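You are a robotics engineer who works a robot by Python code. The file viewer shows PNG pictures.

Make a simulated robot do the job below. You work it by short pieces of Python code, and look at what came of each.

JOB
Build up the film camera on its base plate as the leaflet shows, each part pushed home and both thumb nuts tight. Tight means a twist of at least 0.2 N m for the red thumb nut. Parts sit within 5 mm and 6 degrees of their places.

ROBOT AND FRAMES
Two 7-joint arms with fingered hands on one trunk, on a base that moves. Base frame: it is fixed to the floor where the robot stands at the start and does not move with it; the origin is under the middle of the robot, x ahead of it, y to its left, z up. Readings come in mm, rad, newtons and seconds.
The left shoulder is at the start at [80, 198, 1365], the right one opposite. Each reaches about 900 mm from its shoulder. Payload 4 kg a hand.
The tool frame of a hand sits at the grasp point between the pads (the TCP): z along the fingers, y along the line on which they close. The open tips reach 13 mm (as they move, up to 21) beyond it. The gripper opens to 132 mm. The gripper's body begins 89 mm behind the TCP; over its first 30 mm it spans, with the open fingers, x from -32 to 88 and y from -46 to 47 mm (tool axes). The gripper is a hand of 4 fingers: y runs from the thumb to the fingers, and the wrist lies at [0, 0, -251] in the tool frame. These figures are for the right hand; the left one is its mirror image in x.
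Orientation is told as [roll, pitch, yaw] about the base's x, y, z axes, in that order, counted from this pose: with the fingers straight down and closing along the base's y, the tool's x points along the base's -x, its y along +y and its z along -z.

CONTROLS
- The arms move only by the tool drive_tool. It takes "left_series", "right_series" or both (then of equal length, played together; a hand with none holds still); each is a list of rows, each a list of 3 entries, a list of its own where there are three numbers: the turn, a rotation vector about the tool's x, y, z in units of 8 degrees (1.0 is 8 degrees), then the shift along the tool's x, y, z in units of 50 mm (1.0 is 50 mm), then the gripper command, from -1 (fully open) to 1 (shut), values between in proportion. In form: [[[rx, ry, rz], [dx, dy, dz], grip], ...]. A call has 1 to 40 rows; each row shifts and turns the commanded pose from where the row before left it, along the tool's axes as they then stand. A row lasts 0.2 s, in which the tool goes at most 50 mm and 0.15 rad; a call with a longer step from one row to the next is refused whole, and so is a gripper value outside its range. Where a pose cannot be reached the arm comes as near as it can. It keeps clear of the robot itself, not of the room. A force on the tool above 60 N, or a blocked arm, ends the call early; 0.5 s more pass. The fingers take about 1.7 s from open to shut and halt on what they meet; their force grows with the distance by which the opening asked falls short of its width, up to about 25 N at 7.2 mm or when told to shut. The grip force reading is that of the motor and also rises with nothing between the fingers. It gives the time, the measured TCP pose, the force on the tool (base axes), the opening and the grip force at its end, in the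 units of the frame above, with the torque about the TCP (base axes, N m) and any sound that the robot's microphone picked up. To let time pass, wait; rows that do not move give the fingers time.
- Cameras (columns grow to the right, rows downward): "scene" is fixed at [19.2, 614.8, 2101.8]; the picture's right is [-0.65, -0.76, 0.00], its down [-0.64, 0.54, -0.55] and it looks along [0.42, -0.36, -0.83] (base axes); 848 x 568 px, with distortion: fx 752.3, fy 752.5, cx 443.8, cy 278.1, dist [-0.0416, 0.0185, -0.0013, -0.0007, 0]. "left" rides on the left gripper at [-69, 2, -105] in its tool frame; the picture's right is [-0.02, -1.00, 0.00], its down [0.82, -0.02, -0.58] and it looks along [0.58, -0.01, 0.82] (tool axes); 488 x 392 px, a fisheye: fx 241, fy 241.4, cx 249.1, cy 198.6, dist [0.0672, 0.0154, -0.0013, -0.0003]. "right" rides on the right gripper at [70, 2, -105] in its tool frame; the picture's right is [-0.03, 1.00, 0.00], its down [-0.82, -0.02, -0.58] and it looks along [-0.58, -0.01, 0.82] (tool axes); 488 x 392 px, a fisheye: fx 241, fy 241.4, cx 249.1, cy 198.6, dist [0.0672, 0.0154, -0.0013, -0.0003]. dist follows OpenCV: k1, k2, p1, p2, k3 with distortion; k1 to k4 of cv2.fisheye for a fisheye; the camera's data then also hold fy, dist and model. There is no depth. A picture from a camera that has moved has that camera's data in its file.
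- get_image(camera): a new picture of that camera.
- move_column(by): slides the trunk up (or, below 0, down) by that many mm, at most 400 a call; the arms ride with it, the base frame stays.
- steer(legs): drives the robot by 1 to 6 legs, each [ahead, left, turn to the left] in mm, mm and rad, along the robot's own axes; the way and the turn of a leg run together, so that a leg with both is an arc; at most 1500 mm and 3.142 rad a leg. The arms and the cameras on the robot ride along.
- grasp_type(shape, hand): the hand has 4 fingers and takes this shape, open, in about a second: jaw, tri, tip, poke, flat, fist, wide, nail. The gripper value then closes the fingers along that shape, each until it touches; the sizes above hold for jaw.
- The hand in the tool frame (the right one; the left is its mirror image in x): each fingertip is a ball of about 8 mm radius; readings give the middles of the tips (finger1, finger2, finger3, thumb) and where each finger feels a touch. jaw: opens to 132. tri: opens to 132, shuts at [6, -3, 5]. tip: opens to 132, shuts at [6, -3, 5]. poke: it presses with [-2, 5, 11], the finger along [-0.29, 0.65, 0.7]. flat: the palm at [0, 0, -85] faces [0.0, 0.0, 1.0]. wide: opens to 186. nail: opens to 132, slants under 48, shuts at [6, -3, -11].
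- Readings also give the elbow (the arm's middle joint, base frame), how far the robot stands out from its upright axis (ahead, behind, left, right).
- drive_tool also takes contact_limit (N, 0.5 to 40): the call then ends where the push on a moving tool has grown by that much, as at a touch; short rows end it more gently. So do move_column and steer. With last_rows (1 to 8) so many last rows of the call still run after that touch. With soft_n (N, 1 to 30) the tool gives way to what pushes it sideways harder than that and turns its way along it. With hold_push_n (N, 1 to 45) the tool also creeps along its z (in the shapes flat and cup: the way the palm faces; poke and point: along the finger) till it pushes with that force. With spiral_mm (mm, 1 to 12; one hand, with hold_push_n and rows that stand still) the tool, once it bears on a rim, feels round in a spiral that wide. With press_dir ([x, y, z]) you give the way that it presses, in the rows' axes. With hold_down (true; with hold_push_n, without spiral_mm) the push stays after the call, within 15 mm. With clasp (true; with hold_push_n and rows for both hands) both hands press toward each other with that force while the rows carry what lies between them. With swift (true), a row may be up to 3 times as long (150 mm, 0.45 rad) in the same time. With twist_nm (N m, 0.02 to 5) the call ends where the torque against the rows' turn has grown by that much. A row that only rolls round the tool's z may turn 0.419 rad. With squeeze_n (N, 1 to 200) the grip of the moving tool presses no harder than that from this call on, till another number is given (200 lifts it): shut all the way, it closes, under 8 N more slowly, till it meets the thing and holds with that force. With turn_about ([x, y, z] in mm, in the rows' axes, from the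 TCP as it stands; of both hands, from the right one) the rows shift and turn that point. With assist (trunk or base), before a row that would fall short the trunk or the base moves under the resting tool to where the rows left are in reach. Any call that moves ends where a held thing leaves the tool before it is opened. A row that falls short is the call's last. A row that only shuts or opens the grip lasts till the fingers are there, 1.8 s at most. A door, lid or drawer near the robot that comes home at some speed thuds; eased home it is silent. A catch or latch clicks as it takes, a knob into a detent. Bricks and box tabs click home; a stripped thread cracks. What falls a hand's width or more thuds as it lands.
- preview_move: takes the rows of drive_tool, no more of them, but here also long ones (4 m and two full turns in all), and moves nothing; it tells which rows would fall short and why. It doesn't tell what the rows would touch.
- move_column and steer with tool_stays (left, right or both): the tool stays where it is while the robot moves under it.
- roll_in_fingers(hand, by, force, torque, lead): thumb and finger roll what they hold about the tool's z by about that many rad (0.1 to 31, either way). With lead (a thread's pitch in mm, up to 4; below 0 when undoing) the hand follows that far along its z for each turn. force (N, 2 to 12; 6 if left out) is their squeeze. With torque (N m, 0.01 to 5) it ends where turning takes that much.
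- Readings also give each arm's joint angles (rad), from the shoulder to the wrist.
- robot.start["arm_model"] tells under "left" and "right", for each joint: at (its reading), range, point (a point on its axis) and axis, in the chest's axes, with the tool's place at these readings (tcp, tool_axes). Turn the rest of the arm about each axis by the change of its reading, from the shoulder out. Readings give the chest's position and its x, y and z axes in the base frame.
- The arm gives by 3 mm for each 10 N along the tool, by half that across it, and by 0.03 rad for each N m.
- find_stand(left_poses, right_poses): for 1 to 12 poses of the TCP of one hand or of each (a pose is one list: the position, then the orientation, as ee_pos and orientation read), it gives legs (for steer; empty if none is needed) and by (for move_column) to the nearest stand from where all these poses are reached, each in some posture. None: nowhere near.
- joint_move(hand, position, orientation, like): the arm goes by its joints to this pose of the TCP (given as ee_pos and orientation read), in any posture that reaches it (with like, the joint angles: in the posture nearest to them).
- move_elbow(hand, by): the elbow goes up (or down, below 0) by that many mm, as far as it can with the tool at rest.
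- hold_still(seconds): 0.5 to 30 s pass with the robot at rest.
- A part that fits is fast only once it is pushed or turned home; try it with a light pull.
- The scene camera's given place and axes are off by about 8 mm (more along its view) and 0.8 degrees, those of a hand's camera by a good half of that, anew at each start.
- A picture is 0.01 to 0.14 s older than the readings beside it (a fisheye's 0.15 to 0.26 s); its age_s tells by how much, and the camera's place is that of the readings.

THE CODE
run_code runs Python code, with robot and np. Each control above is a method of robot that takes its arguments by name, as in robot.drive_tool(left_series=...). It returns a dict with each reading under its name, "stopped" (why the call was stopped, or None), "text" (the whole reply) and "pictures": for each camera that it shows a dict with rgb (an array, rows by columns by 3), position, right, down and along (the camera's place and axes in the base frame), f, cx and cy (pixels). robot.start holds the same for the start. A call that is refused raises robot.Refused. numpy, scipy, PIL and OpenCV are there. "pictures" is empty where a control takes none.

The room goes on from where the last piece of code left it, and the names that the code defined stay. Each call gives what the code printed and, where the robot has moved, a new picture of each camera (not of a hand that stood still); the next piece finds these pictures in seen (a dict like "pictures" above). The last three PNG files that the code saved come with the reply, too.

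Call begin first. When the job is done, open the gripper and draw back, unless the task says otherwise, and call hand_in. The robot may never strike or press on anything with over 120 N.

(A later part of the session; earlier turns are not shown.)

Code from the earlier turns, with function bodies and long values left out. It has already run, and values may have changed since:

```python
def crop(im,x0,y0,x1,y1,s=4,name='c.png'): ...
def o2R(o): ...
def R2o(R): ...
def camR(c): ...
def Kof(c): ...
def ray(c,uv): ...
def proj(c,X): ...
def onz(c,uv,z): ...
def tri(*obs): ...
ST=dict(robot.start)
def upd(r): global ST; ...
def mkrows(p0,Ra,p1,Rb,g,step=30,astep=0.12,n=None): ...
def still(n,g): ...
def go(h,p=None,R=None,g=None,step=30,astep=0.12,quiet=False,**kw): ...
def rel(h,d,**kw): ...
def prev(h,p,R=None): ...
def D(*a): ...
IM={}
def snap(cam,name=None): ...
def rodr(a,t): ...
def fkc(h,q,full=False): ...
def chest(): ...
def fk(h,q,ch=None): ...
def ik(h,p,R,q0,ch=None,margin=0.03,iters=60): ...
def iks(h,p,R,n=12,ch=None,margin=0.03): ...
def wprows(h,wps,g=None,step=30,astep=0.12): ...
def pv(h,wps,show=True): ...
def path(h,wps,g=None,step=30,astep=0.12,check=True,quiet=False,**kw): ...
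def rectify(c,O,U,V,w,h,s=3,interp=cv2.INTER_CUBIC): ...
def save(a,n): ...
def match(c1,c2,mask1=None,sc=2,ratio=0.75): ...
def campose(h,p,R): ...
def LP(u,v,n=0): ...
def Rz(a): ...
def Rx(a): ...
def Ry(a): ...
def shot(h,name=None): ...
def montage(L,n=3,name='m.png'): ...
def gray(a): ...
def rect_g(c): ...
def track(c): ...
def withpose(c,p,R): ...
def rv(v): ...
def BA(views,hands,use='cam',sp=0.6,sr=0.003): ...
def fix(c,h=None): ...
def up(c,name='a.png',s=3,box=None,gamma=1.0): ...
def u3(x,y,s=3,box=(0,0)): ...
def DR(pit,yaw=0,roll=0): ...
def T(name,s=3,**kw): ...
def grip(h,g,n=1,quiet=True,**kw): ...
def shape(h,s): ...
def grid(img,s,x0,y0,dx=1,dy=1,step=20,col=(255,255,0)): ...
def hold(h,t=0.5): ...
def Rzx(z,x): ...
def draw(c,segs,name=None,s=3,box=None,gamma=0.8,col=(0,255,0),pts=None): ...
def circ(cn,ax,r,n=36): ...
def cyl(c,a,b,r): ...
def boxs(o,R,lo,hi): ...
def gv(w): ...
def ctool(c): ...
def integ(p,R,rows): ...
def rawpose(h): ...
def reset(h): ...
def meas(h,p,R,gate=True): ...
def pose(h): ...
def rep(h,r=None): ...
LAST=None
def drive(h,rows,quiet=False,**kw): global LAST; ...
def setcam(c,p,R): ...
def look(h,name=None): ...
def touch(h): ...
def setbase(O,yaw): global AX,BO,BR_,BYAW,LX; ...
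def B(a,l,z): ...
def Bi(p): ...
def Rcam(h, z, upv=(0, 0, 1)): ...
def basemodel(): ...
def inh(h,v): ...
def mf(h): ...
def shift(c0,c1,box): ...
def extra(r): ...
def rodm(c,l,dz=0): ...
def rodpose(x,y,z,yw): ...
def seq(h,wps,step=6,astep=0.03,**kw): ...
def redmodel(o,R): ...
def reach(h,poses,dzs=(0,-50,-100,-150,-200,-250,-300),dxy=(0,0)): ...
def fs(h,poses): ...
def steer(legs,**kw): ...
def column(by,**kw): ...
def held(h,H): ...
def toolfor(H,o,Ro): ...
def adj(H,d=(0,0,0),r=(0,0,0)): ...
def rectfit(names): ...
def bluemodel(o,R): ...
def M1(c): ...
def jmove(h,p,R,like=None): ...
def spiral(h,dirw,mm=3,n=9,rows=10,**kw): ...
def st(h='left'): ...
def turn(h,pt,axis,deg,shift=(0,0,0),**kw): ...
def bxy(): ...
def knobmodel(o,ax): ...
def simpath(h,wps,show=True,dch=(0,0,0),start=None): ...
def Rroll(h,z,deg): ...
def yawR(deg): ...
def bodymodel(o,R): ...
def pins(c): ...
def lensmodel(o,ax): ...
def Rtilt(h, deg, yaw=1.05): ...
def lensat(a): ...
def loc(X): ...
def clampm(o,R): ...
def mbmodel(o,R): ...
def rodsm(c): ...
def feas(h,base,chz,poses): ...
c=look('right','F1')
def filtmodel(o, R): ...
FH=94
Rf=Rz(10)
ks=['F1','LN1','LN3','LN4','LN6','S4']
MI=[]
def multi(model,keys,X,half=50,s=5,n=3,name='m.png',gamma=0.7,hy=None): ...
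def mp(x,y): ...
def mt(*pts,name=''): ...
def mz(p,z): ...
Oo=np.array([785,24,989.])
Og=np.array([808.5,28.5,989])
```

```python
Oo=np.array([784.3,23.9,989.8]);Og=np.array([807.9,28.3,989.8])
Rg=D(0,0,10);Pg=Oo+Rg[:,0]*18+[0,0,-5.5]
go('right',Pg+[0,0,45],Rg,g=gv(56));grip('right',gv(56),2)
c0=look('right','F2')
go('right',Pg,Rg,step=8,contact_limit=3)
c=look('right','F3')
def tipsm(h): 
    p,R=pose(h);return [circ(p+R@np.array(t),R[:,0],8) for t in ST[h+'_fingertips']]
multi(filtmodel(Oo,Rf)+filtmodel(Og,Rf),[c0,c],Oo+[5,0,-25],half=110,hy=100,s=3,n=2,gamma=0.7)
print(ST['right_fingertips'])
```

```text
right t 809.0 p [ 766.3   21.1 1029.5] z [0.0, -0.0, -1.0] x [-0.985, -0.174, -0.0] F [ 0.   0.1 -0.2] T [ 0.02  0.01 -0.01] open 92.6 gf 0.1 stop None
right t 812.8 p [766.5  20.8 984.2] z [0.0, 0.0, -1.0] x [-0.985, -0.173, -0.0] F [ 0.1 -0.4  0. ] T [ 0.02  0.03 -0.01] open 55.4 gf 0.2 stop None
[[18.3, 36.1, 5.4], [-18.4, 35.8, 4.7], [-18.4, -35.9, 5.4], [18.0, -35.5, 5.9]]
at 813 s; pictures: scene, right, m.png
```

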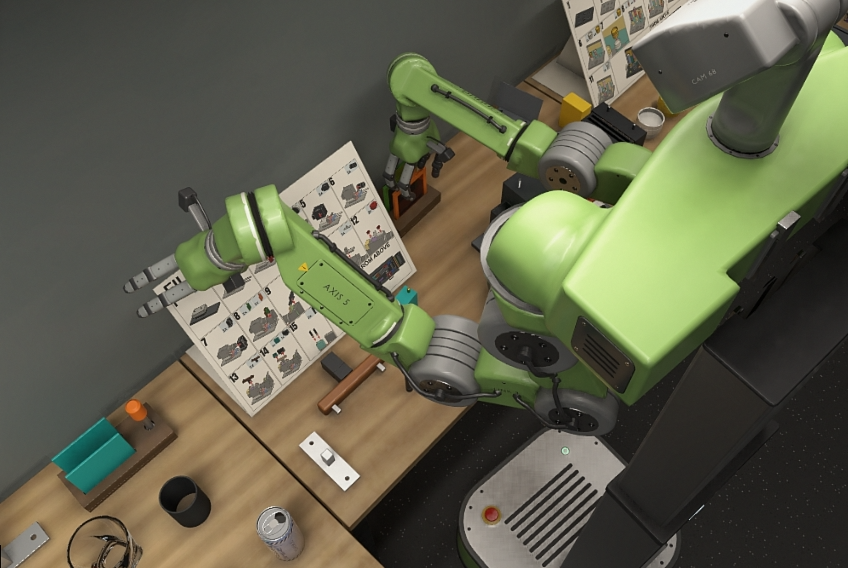

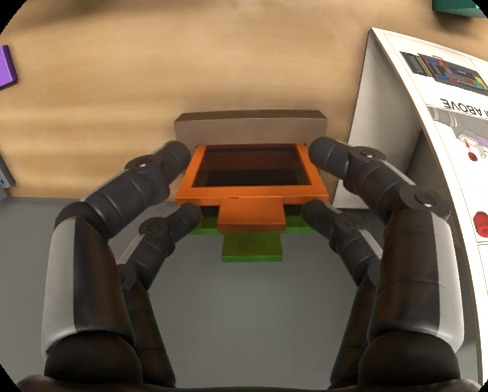

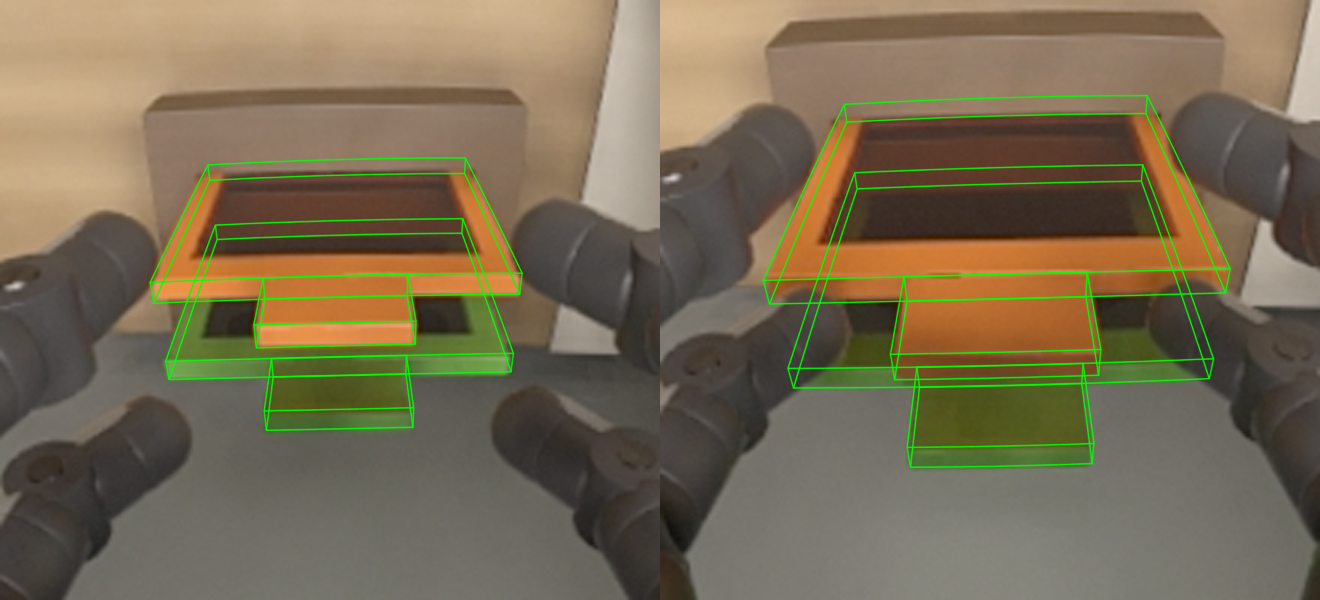

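```python
grip('right',gv(28),squeeze_n=7,quiet=False);grip('right',gv(28),3,quiet=False)
print(ST['right_fingertips'],touch('right'));mf('right')
p,R=pose('right');HF=(R.T@(Oo-p),R.T@Rf);print(HF[0])
c0=look('right')
rel('right',[0,0,10],step=2,contact_limit=3);mf('right')
c=look('right','F4')
a1=draw(c0,filtmodel(Oo,Rf),None,4,(150,110,350,290));a2=draw(c,filtmodel(*held('right',HF)),None,4,(150,110,350,290));montage([a1,a2],2,'m.png')
```

```text
right t 814.8 p [766.3  20.9 984.3] z [0.0, 0.0, -1.0] x [-0.985, -0.172, -0.0] F [-0.8 -0.7  1.1] T [-0.03 -0.02  0.  ] open 28.2 gf 0.0 stop None
right t 815.9 p [766.2  20.9 984.3] z [0.0, 0.0, -1.0] x [-0.985, -0.171, -0.0] F [ 0.5 -0.3  0.5] T [-0.02 -0.02 -0.03] open 27.9 gf 0.0 stop None
[[18.2, 22.3, 4.8], [-17.7, 24.0, 6.8], [-17.8, -23.1, 5.7], [18.0, -22.1, 4.7]] {'right_touch': [None, [-17.8, 17.8, 6.8], [-17.7, -18.1, 5.8], None]}
meanF [-0.23  0.48  0.4 ] T [-0.02  0.03 -0.02] B [-202.7  194.7  984.3]
[-18.29  -0.17  -5.52]
right t 819.3 p [766.2  20.8 994.3] z [-0.0, 0.0, -1.0] x [-0.985, -0.171, 0.0] F [-0.1  0.  -1. ] T [0.   0.01 0.01] open 28.3 gf 0.0 stop None
meanF [-0.15  0.26 -0.1 ] T [0.01 0.01 0.02] B [-202.6  194.7  994.3]
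at 820 s; pictures: scene, right, m.png
```

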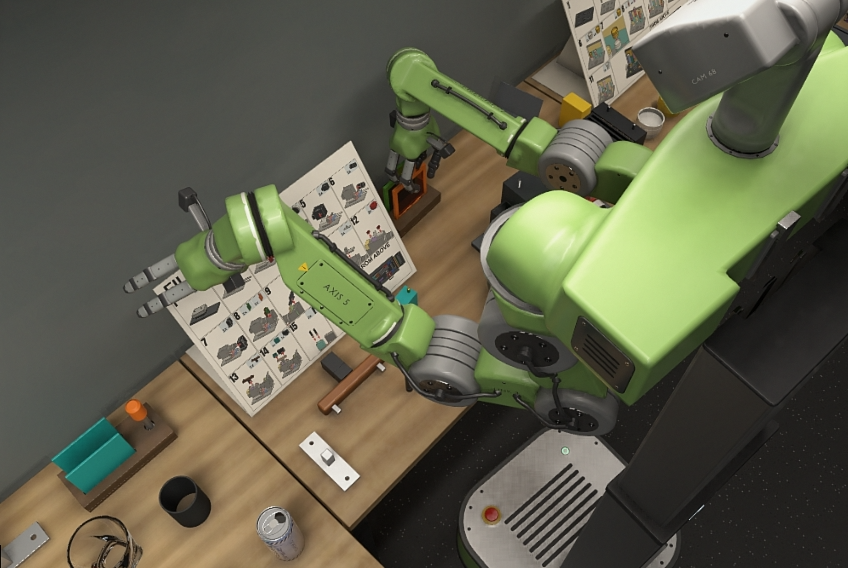

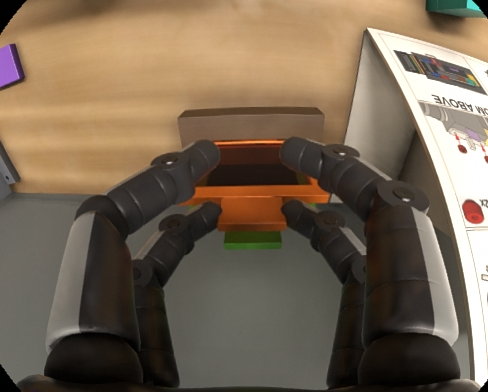

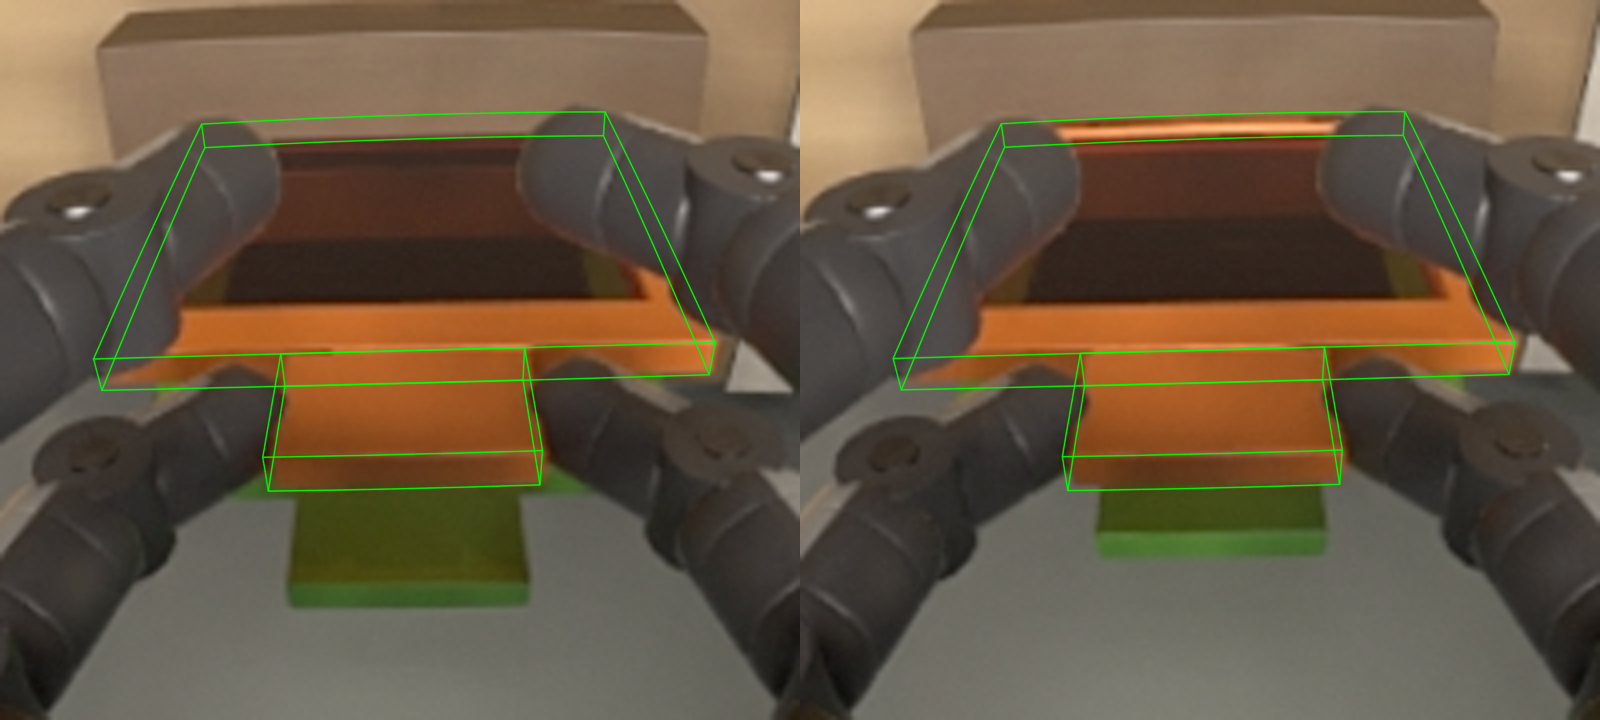

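```python
grip('right',gv(23),3,quiet=False,squeeze_n=10);print(ST['right_fingertips'],touch('right'))
rel('right',[0,0,30],step=4,contact_limit=3);mf('right')
c0=look('right')
rel('right',[-25,0,40],step=8)
c=look('right','F5');print(ST['right_fingertips'],touch('right'))
a1=draw(c0,filtmodel(*held('right',HF)),None,4,(150,110,350,290));a2=draw(c,filtmodel(*held('right',HF)),None,4,(150,110,350,290));montage([a1,a2],2,'m.png')
```

```text
right t 821.9 p [766.3  20.6 994.3] z [-0.0, -0.0, -1.0] x [-0.985, -0.17, 0.0] F [ 0.6 -0.1  0.2] T [ 0.02 -0.01  0.  ] open 23.1 gf 0.1 stop None
[[17.9, 19.3, 4.9], [-18.2, 24.8, 7.4], [-18.3, -24.3, 6.6], [18.1, -20.0, 5.2]] {'right_touch': [None, [-17.9, 17.5, 7.1], [-18.6, -18.3, 6.6], None]}
right t 824.0 p [ 766.3   20.7 1024.2] z [-0.001, -0.0, -1.0] x [-0.985, -0.17, 0.001] F [ 0.  -0.3 -0.8] T [-0.01 -0.02 -0.02] open 23.7 gf 0.0 stop None
meanF [-0.29  0.16 -0.37] T [0.01 0.02 0.02] B [-202.5  194.7 1024.2]
right t 826.8 p [ 741.4   20.8 1064.2] z [-0.001, -0.0, -1.0] x [-0.986, -0.169, 0.001] F [-0.8 -0.1 -0.5] T [ 0.01 -0.03  0.  ] open 23.4 gf 0.1 stop None
[[17.9, 19.3, 4.9], [-18.2, 22.5, 5.5], [-18.1, -23.0, 6.2], [18.1, -20.0, 5.2]] {'right_touch': [None, [-17.8, 18.0, 6.0], [-18.9, -18.1, 5.9], None]}
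at 827 s; pictures: scene, right, m.png
```

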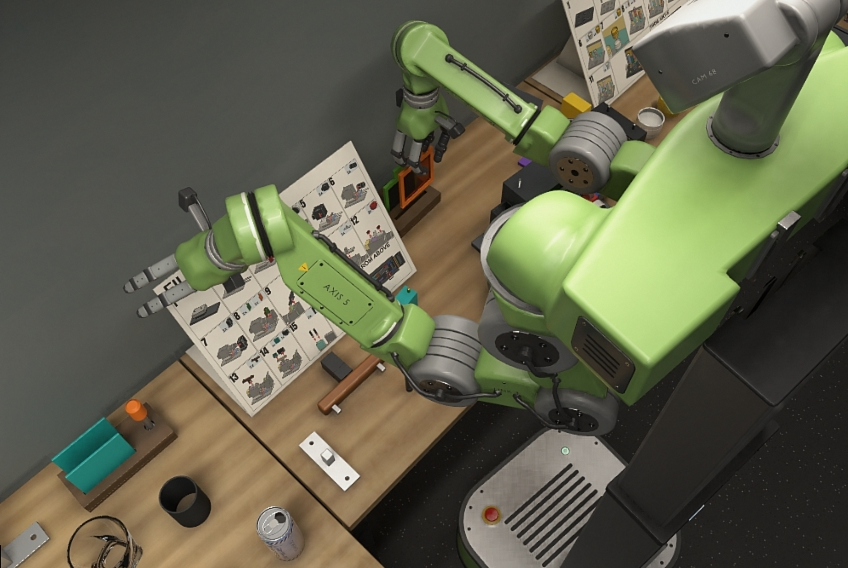

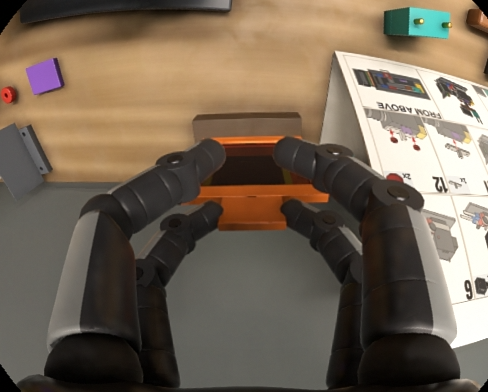

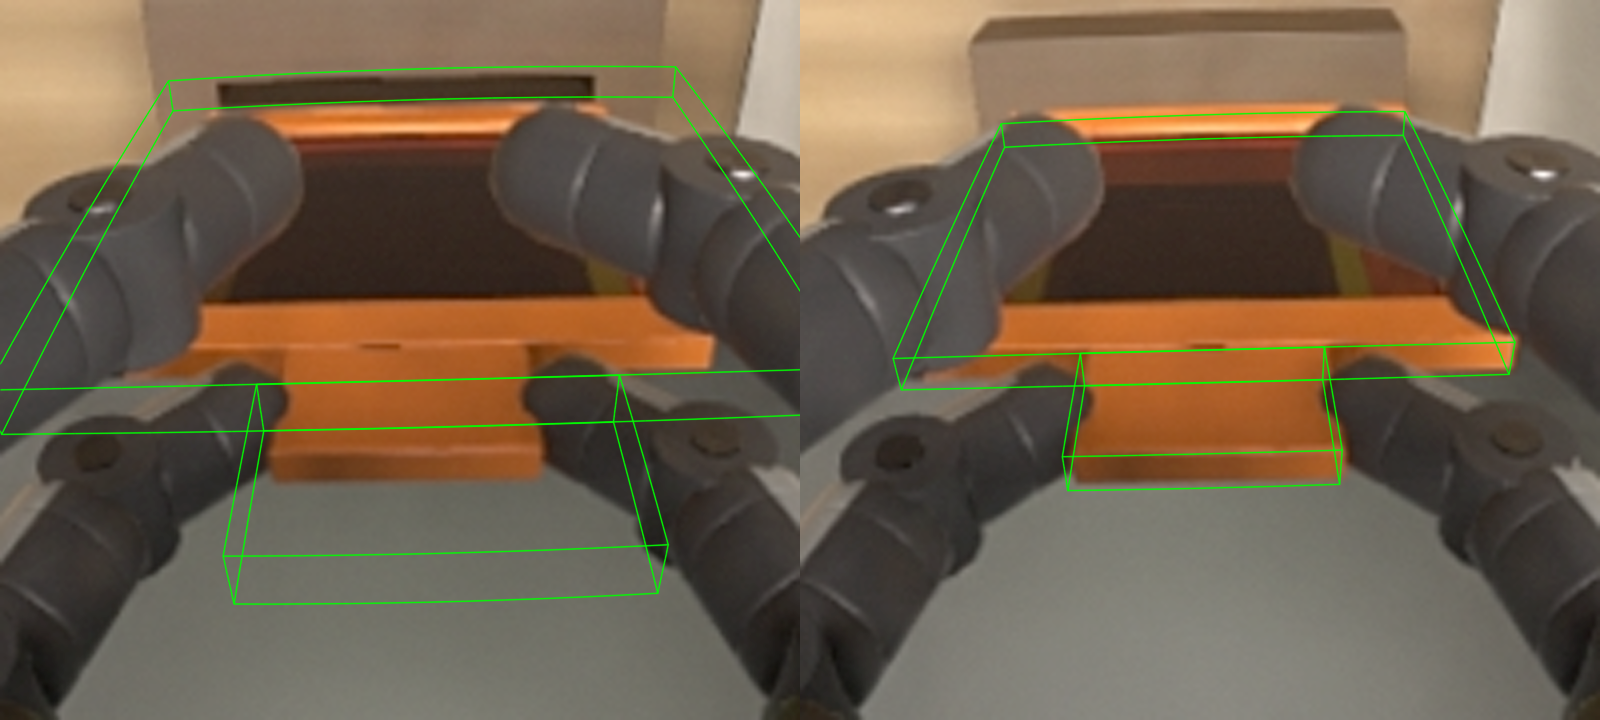

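```python
for d in (400,440,480,520,560,600,630):
    print(d,[ (z,feas('right',(0,0),1420,[((80+d,-198,z),D(0,0,-89))])[0]>0) for z in (1100,1140,1170,1200,1230)])
print(ST['chest position'],ST['trunk travel left (down, up)'])
s=look('scene');multi(filtmodel(*held('right',HF)),[s],held('right',HF)[0]+[0,0,-60],half=50,s=8,n=1)
```

```text
400 [(1100, True), (1140, False), (1170, False), (1200, False), (1230, False)]
440 [(1100, True), (1140, False), (1170, False), (1200, False), (1230, False)]
480 [(1100, True), (1140, True), (1170, True), (1200, False), (1230, False)]
520 [(1100, True), (1140, True), (1170, True), (1200, True), (1230, True)]
560 [(1100, True), (1140, True), (1170, True), (1200, True), (1230, True)]
600 [(1100, True), (1140, True), (1170, True), (1200, True), (1230, True)]
630 [(1100, True), (1140, True), (1170, True), (1200, True), (1230, True)]
[175.5, 60.1, 1404.4] [-811.0, 29.0]
at 827 s; pictures: m.png
```

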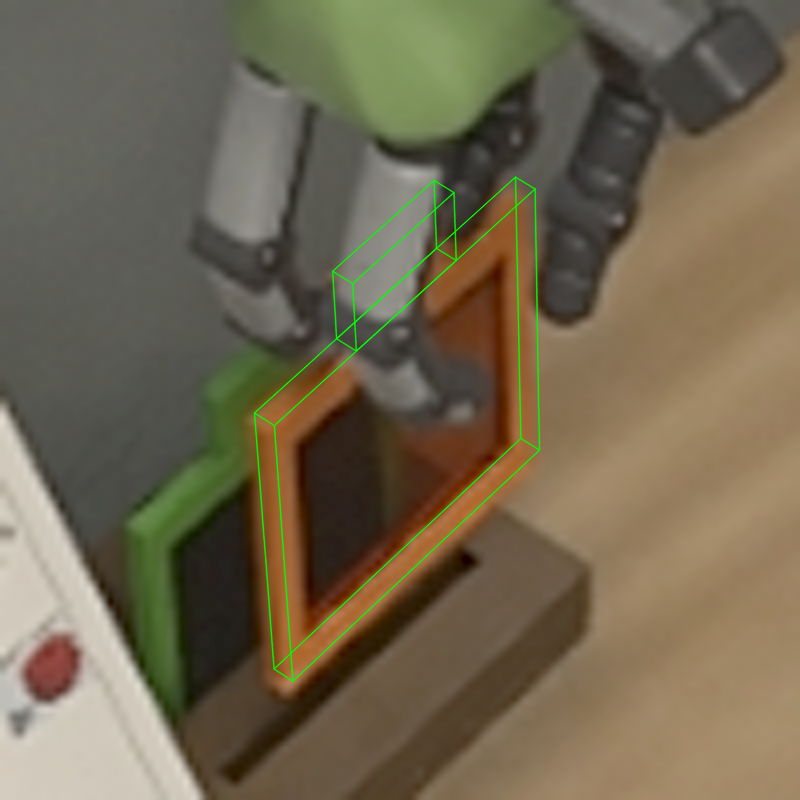

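```python
FH=100
def filtmodel(o,R): return boxs(o,R,(-2.7,-18,-23),(2.7,18,0))+boxs(o,R,(-2.7,-47,-23-FH),(2.7,47,-23))
HF=(HF[0]+[0.7,0.7,0.3],HF[1])
column(15)
W=[((755,10,1215),D(0,0,0)),((760,-10,1215),D(0,0,-60))]
simpath('right',W);path('right',W,step=20,astep=0.08)
steer([[-195,-160,0]])
A1=76.8+37.8;A2=76.8+49
Ft,RF=toolfor(HF,B(A1,0,1046+123),BR_);print(Ft,R2o(RF))
W=[(Ft+[0,0,45],RF),(Ft+[0,0,15],RF)]
simpath('right',W);path('right',W,step=20,astep=0.08)
c=look('right','F6');print(ST['right_fingertips'],touch('right'))
draw(c,filtmodel(*held('right',HF))+mbmodel(B(76.8,0,914.6),BR_)[12:],'a.png',5,(110,70,390,270),gamma=0.55)
up(c,'b.png',5,(110,70,390,270),gamma=0.55)
```

```text
chest [175.4, 60.2, 1414.0] stop None
left t 828.2 p [ 673.9  504.5 1244.5] z [0.562, 0.303, -0.77] x [-0.823, 0.108, -0.558] F [0.9 0.6 0. ] T [ 0.01 -0.01  0.  ] open 130.6 gf 0.0 stop None
right t 828.2 p [ 741.6   21.5 1080.7] z [-0.002, -0.0, -1.0] x [-0.986, -0.168, 0.002] F [-0.5  0.1 -0.2] T [0.02 0.01 0.02] open 23.4 gf 0.0 stop None
q [-0.3   0.57  1.35  0.11  1.19 -2.74 -0.1 ] err 0.0 min6 2.58 j3rel [ 162. -174. -141.] j4 [ 477.  -72. 1364.] wrist [ 755.   10. 1466.]
q [-0.27  0.58  1.37  0.06  1.15 -2.7   0.87] err 0.0 min6 2.70 j3rel [ 164. -177. -141.] j4 [ 478.  -81. 1368.] wrist [ 760.  -10. 1466.]
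right t 832.9 p [ 760.2  -10.2 1214.6] z [0.002, -0.001, -1.0] x [-0.5, 0.866, -0.002] F [ 0.3 -0.3 -1.9] T [-0.03  0.    0.01] open 23.4 gf 0.1 stop None
base [-26.3, -94.0, -0.019] chest [-23.4, -95.1, 1407.5] stop None
left t 835.3 p [ 474.7  347.8 1246.2] z [0.565, 0.302, -0.768] x [-0.821, 0.111, -0.561] F [ 0.3 -0.6  0.4] T [ 0.02 -0.03  0.  ] open 130.6 gf 0.1 stop None
right t 835.3 p [ 561.4 -165.8 1214.8] z [0.005, -0.001, -1.0] x [-0.5, 0.866, -0.003] F [ 0.5 -0.2 -0.3] T [-0.02  0.06 -0.01] open 23.4 gf 0.2 stop None
[ 576.6  -282.3  1163.78] [ 0.   -0.   -1.55]
q [-0.04  0.57  1.37  0.07  1.15 -2.7   1.16] err 0.0 min6 2.70 j3rel [ 166. -197. -141.] j4 [ 285. -289. 1362.] wrist [ 576. -282. 1460.]
q [-0.04  0.49  1.34  0.16  1.11 -2.65  1.11] err 0.0 min6 2.65 j3rel [ 154. -197. -148.] j4 [ 284. -289. 1337.] wrist [ 576. -282. 1430.]
right t 837.8 p [ 577.3 -282.  1178.4] z [-0.003, -0.0, -1.0] x [-0.017, 1.0, -0.0] F [-0.3  0.9 -0.5] T [-0.01 -0.02 -0.01] open 23.4 gf 0.0 stop None
[[17.9, 19.3, 4.9], [-18.2, 22.5, 5.5], [-18.1, -23.0, 6.2], [18.1, -20.0, 5.2]] {'right_touch': [None, [-18.3, 18.4, 6.1], [-18.0, -18.0, 6.9], None]}
at 838 s; pictures: scene, right, left, a.png, b.png
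```

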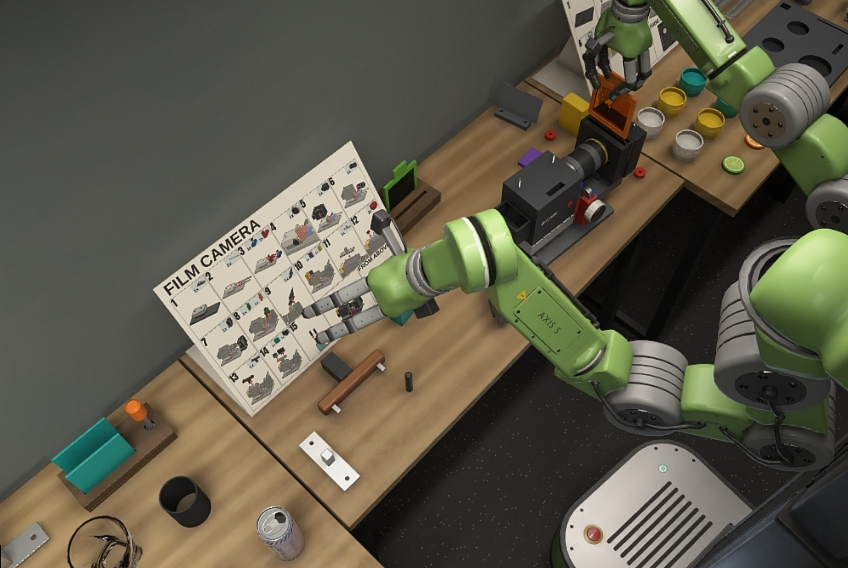

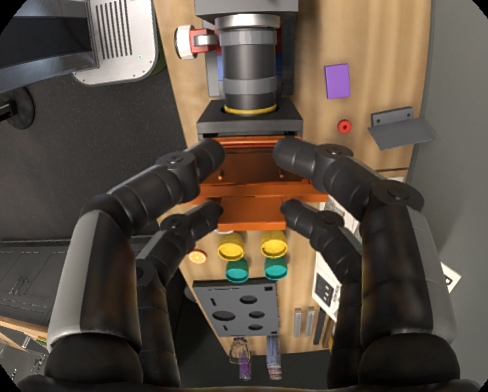

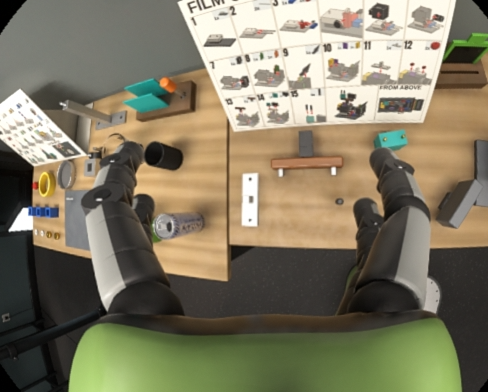

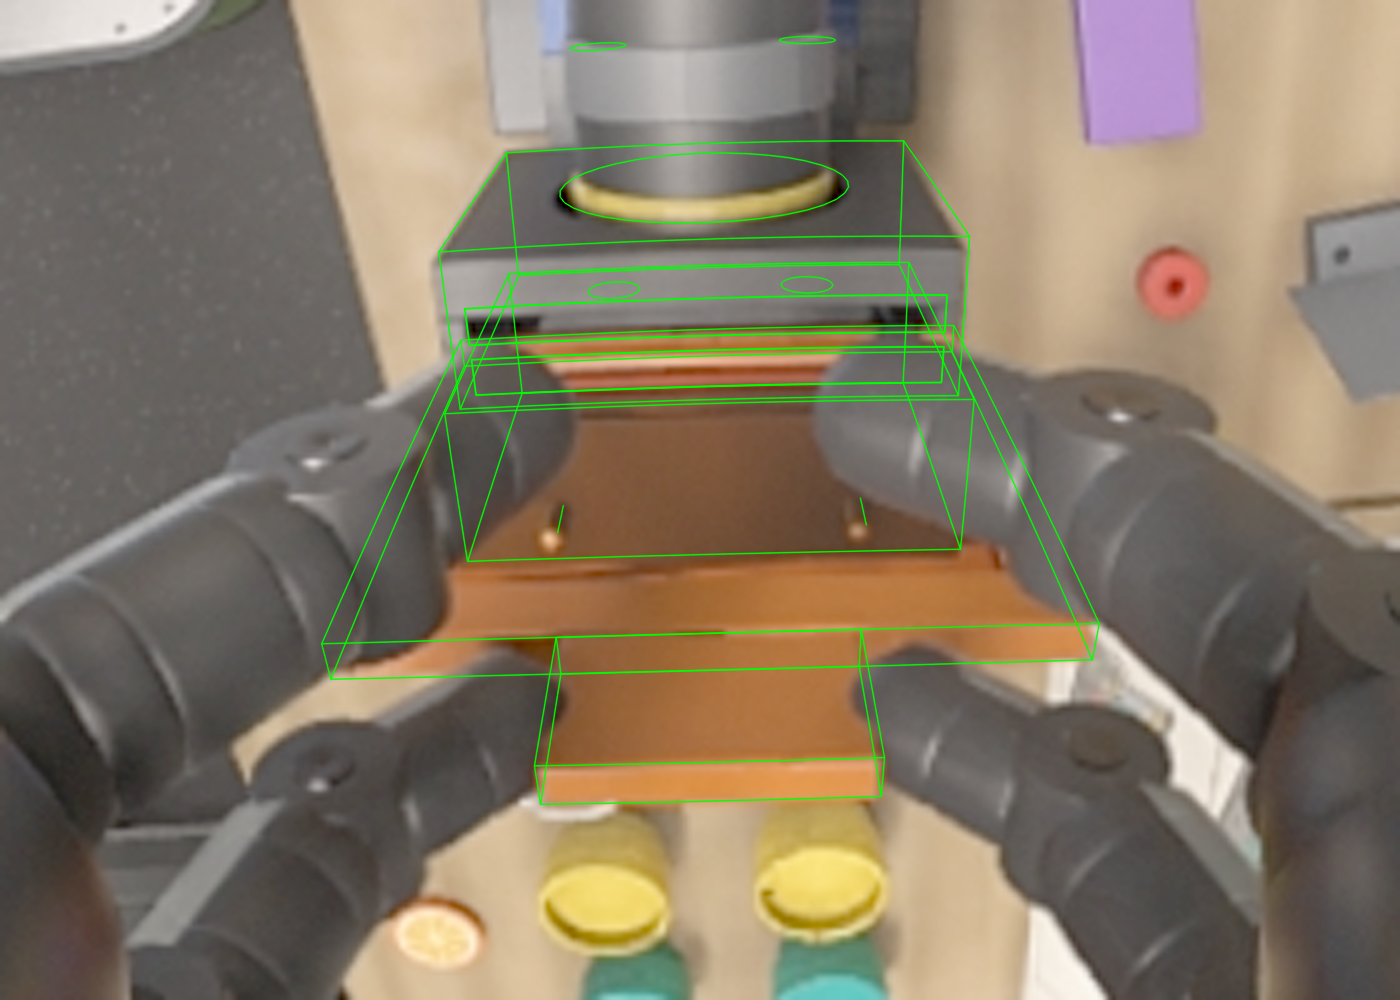

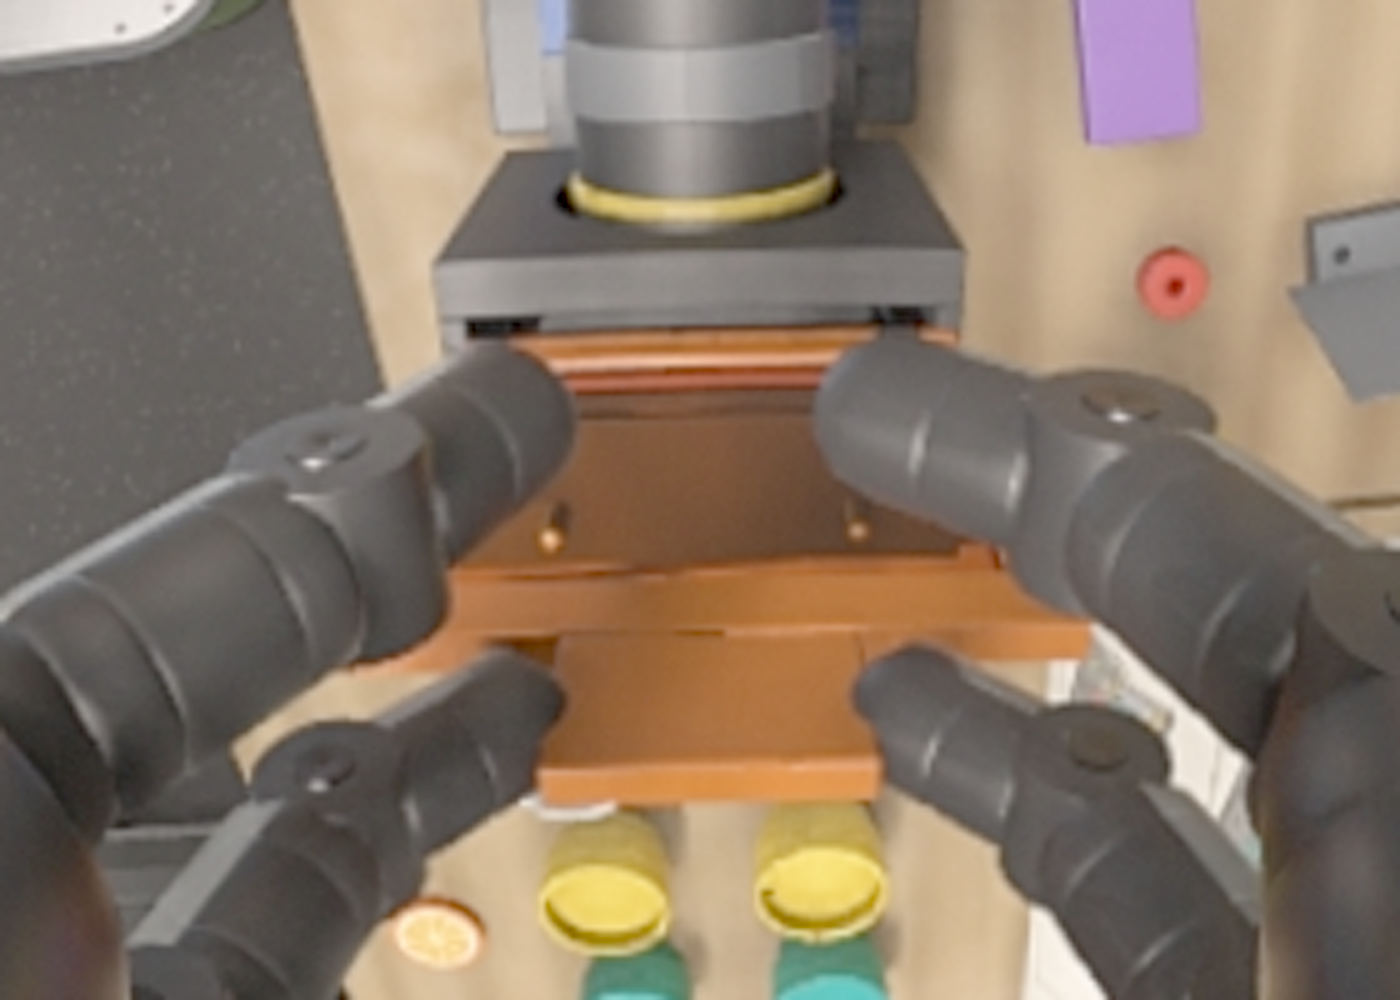

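```python
Omi=B(78,-0.9,916)
Ft,RF=toolfor(HF,B(78+37.8,-0.9,1046+123),BR_)
go('right',Ft+[0,0,4],RF,step=4,contact_limit=2.5)
c=look('right','F7')
a1=draw(c,filtmodel(*held('right',HF))[12:]+mbmodel(Omi,BR_)[-24:-12],None,9,(180,105,325,160),gamma=0.55)
a2=up(c,None,9,(180,105,325,160),gamma=0.55)
montage([a1,a2],1,'m.png');print(Bi(held('right',HF)[0]))
```

```text
right t 839.3 p [ 576.1 -283.3 1167.8] z [0.0, -0.001, -1.0] x [-0.016, 1.0, -0.002] F [ 1.  -0.4 -0.6] T [ 0.05 -0.04  0.03] open 23.4 gf 0.1 stop None
[ 115.39   -0.44 1172.97]
at 840 s; pictures: scene, right, m.png
```

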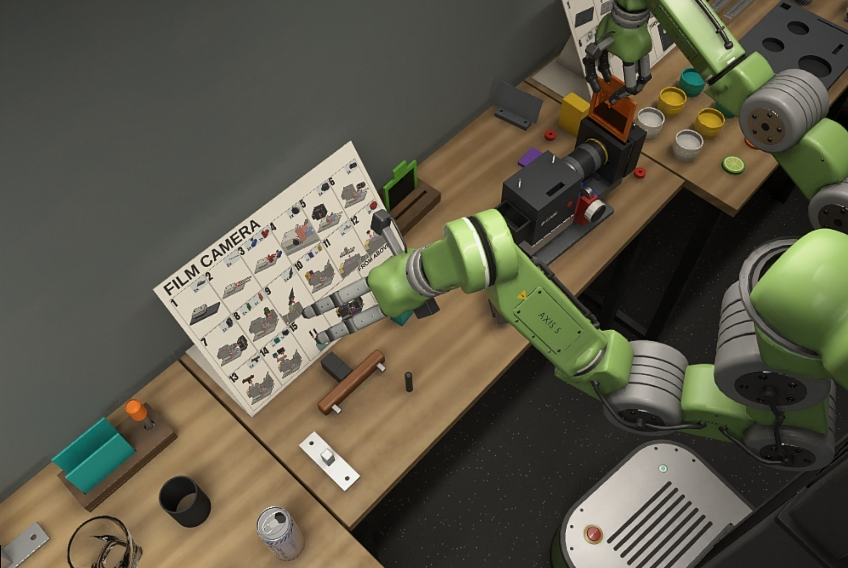

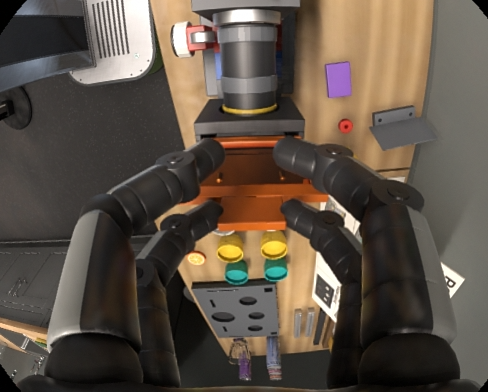

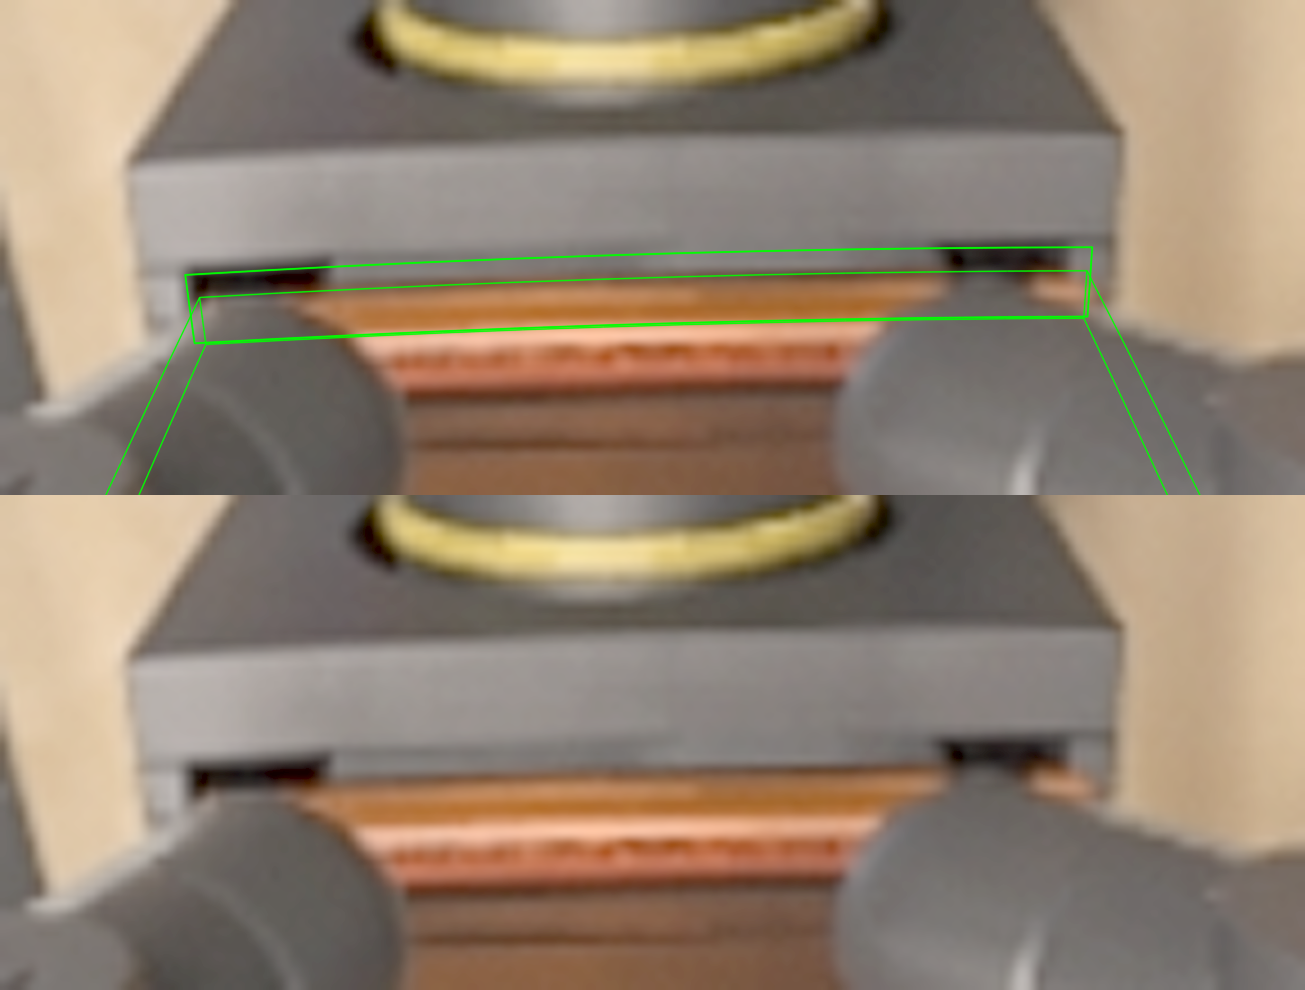

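```python
rel('right',-LX*1.6)
rel('right',[0,0,-16],step=2,contact_limit=2);mf('right')
c=look('right','F8')
a1=draw(c,filtmodel(*held('right',HF))+mbmodel(Omi,BR_)[-24:-12],None,7,(160,105,345,240),gamma=0.55)
save(a1,'a.png');print(Bi(held('right',HF)[0]),touch('right'))
```

```text
right t 840.5 p [ 574.8 -283.  1168. ] z [0.0, -0.003, -1.0] x [-0.016, 1.0, -0.003] F [ 0.2 -0.3 -1.5] T [ 0.    0.   -0.01] open 23.4 gf 0.1 stop None
right t 842.8 p [ 574.8 -283.1 1152.2] z [0.001, -0.003, -1.0] x [-0.016, 1.0, -0.003] F [-0.8 -0.4  0.1] T [ 0.03 -0.01  0.02] open 23.4 gf 0.0 stop None
meanF [ 0.3   0.26 -0.72] T [0. 0. 0.] B [  97.8   -2.3 1152.2]
[ 115.31   -1.83 1157.35] {'right_touch': [None, [-18.4, 17.6, 5.6], [-18.0, -18.6, 6.1], None]}
at 844 s; pictures: scene, right, a.png
```

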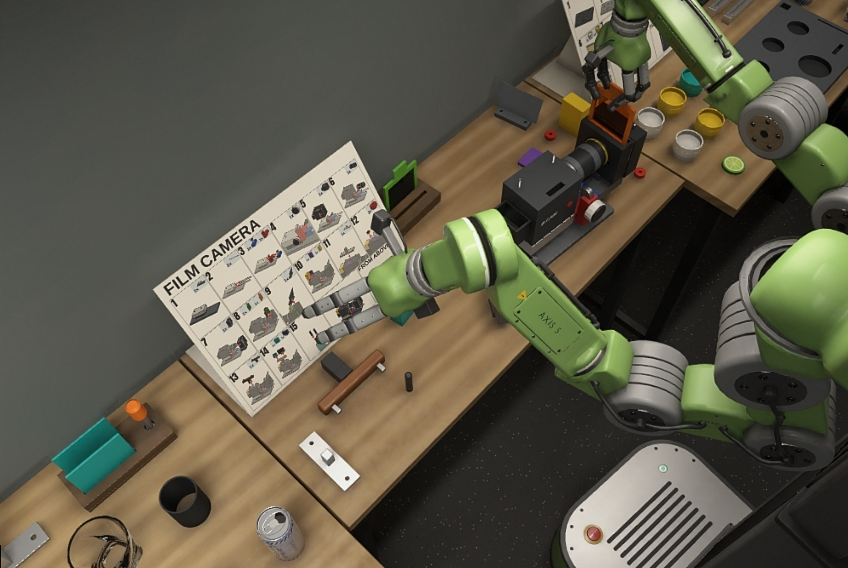

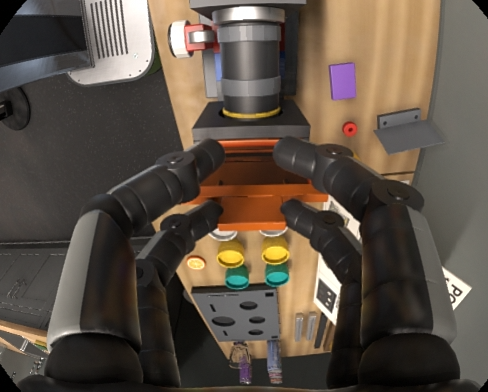

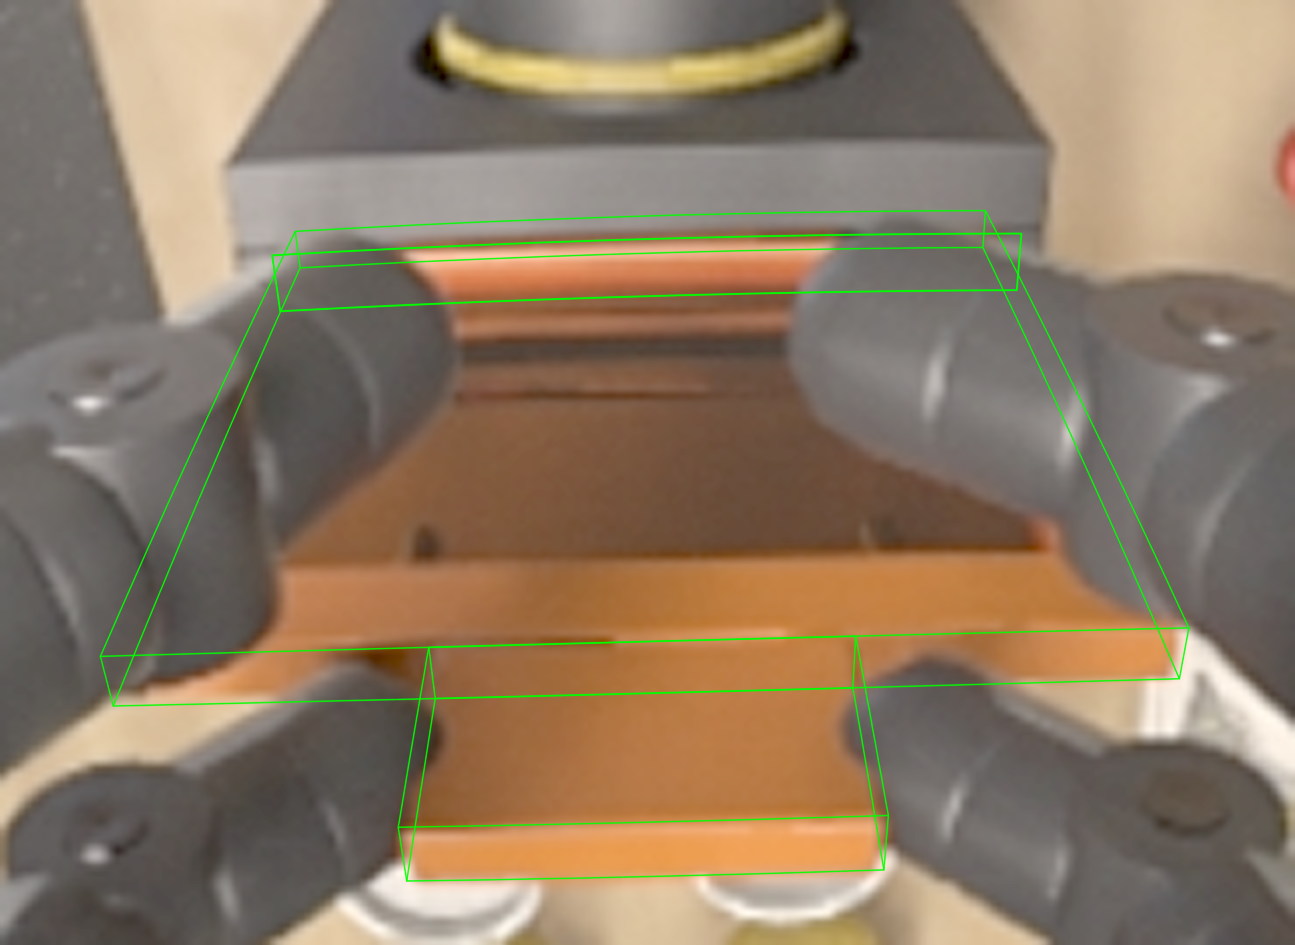

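```python
rel('right',[0,0,-70],step=5,contact_limit=2.5);mf('right');print(Bi(held('right',HF)[0]))
if not LAST['stopped']:
    rel('right',[0,0,-24],step=2,contact_limit=3);mf('right')
c=look('right','F9')
a1=draw(c,filtmodel(*held('right',HF))+mbmodel(Omi,BR_)[-24:],'a.png',4,(100,60,400,320),gamma=0.55)
print(Bi(held('right',HF)[0]),touch('right'))
```

```text
right t 847.0 p [ 574.8 -283.2 1082.1] z [0.001, -0.004, -1.0] x [-0.017, 1.0, -0.004] F [ 0.  -0.4 -0.2] T [ 0.02 -0.01  0.02] open 23.4 gf 0.1 stop None
meanF [-0.21  0.18 -0.58] T [0.01 0.03 0.02] B [  97.9   -2.3 1082.1]
[ 115.44   -1.76 1087.35]
right t 849.9 p [ 574.8 -282.3 1068.8] z [0.001, -0.005, -1.0] x [-0.018, 1.0, -0.005] F [0.4 0.1 1. ] T [-0.04 -0.02  0.  ] open 23.8 gf 0.0 stop stopped in row 10 (right hand): the force on the tool changed by as much as was asked; the commanded pose now lies on the row's line, as far along as the tool got
meanF [ 0.97 -0.02  1.13] T [-0.04  0.    0.04] B [  97.    -2.3 1068.8]
[ 115.26   -2.51 1073.12] {'right_touch': [None, [-18.3, 17.9, 6.7], [-17.5, -17.5, 5.7], None]}
at 851 s; pictures: scene, right, a.png
```

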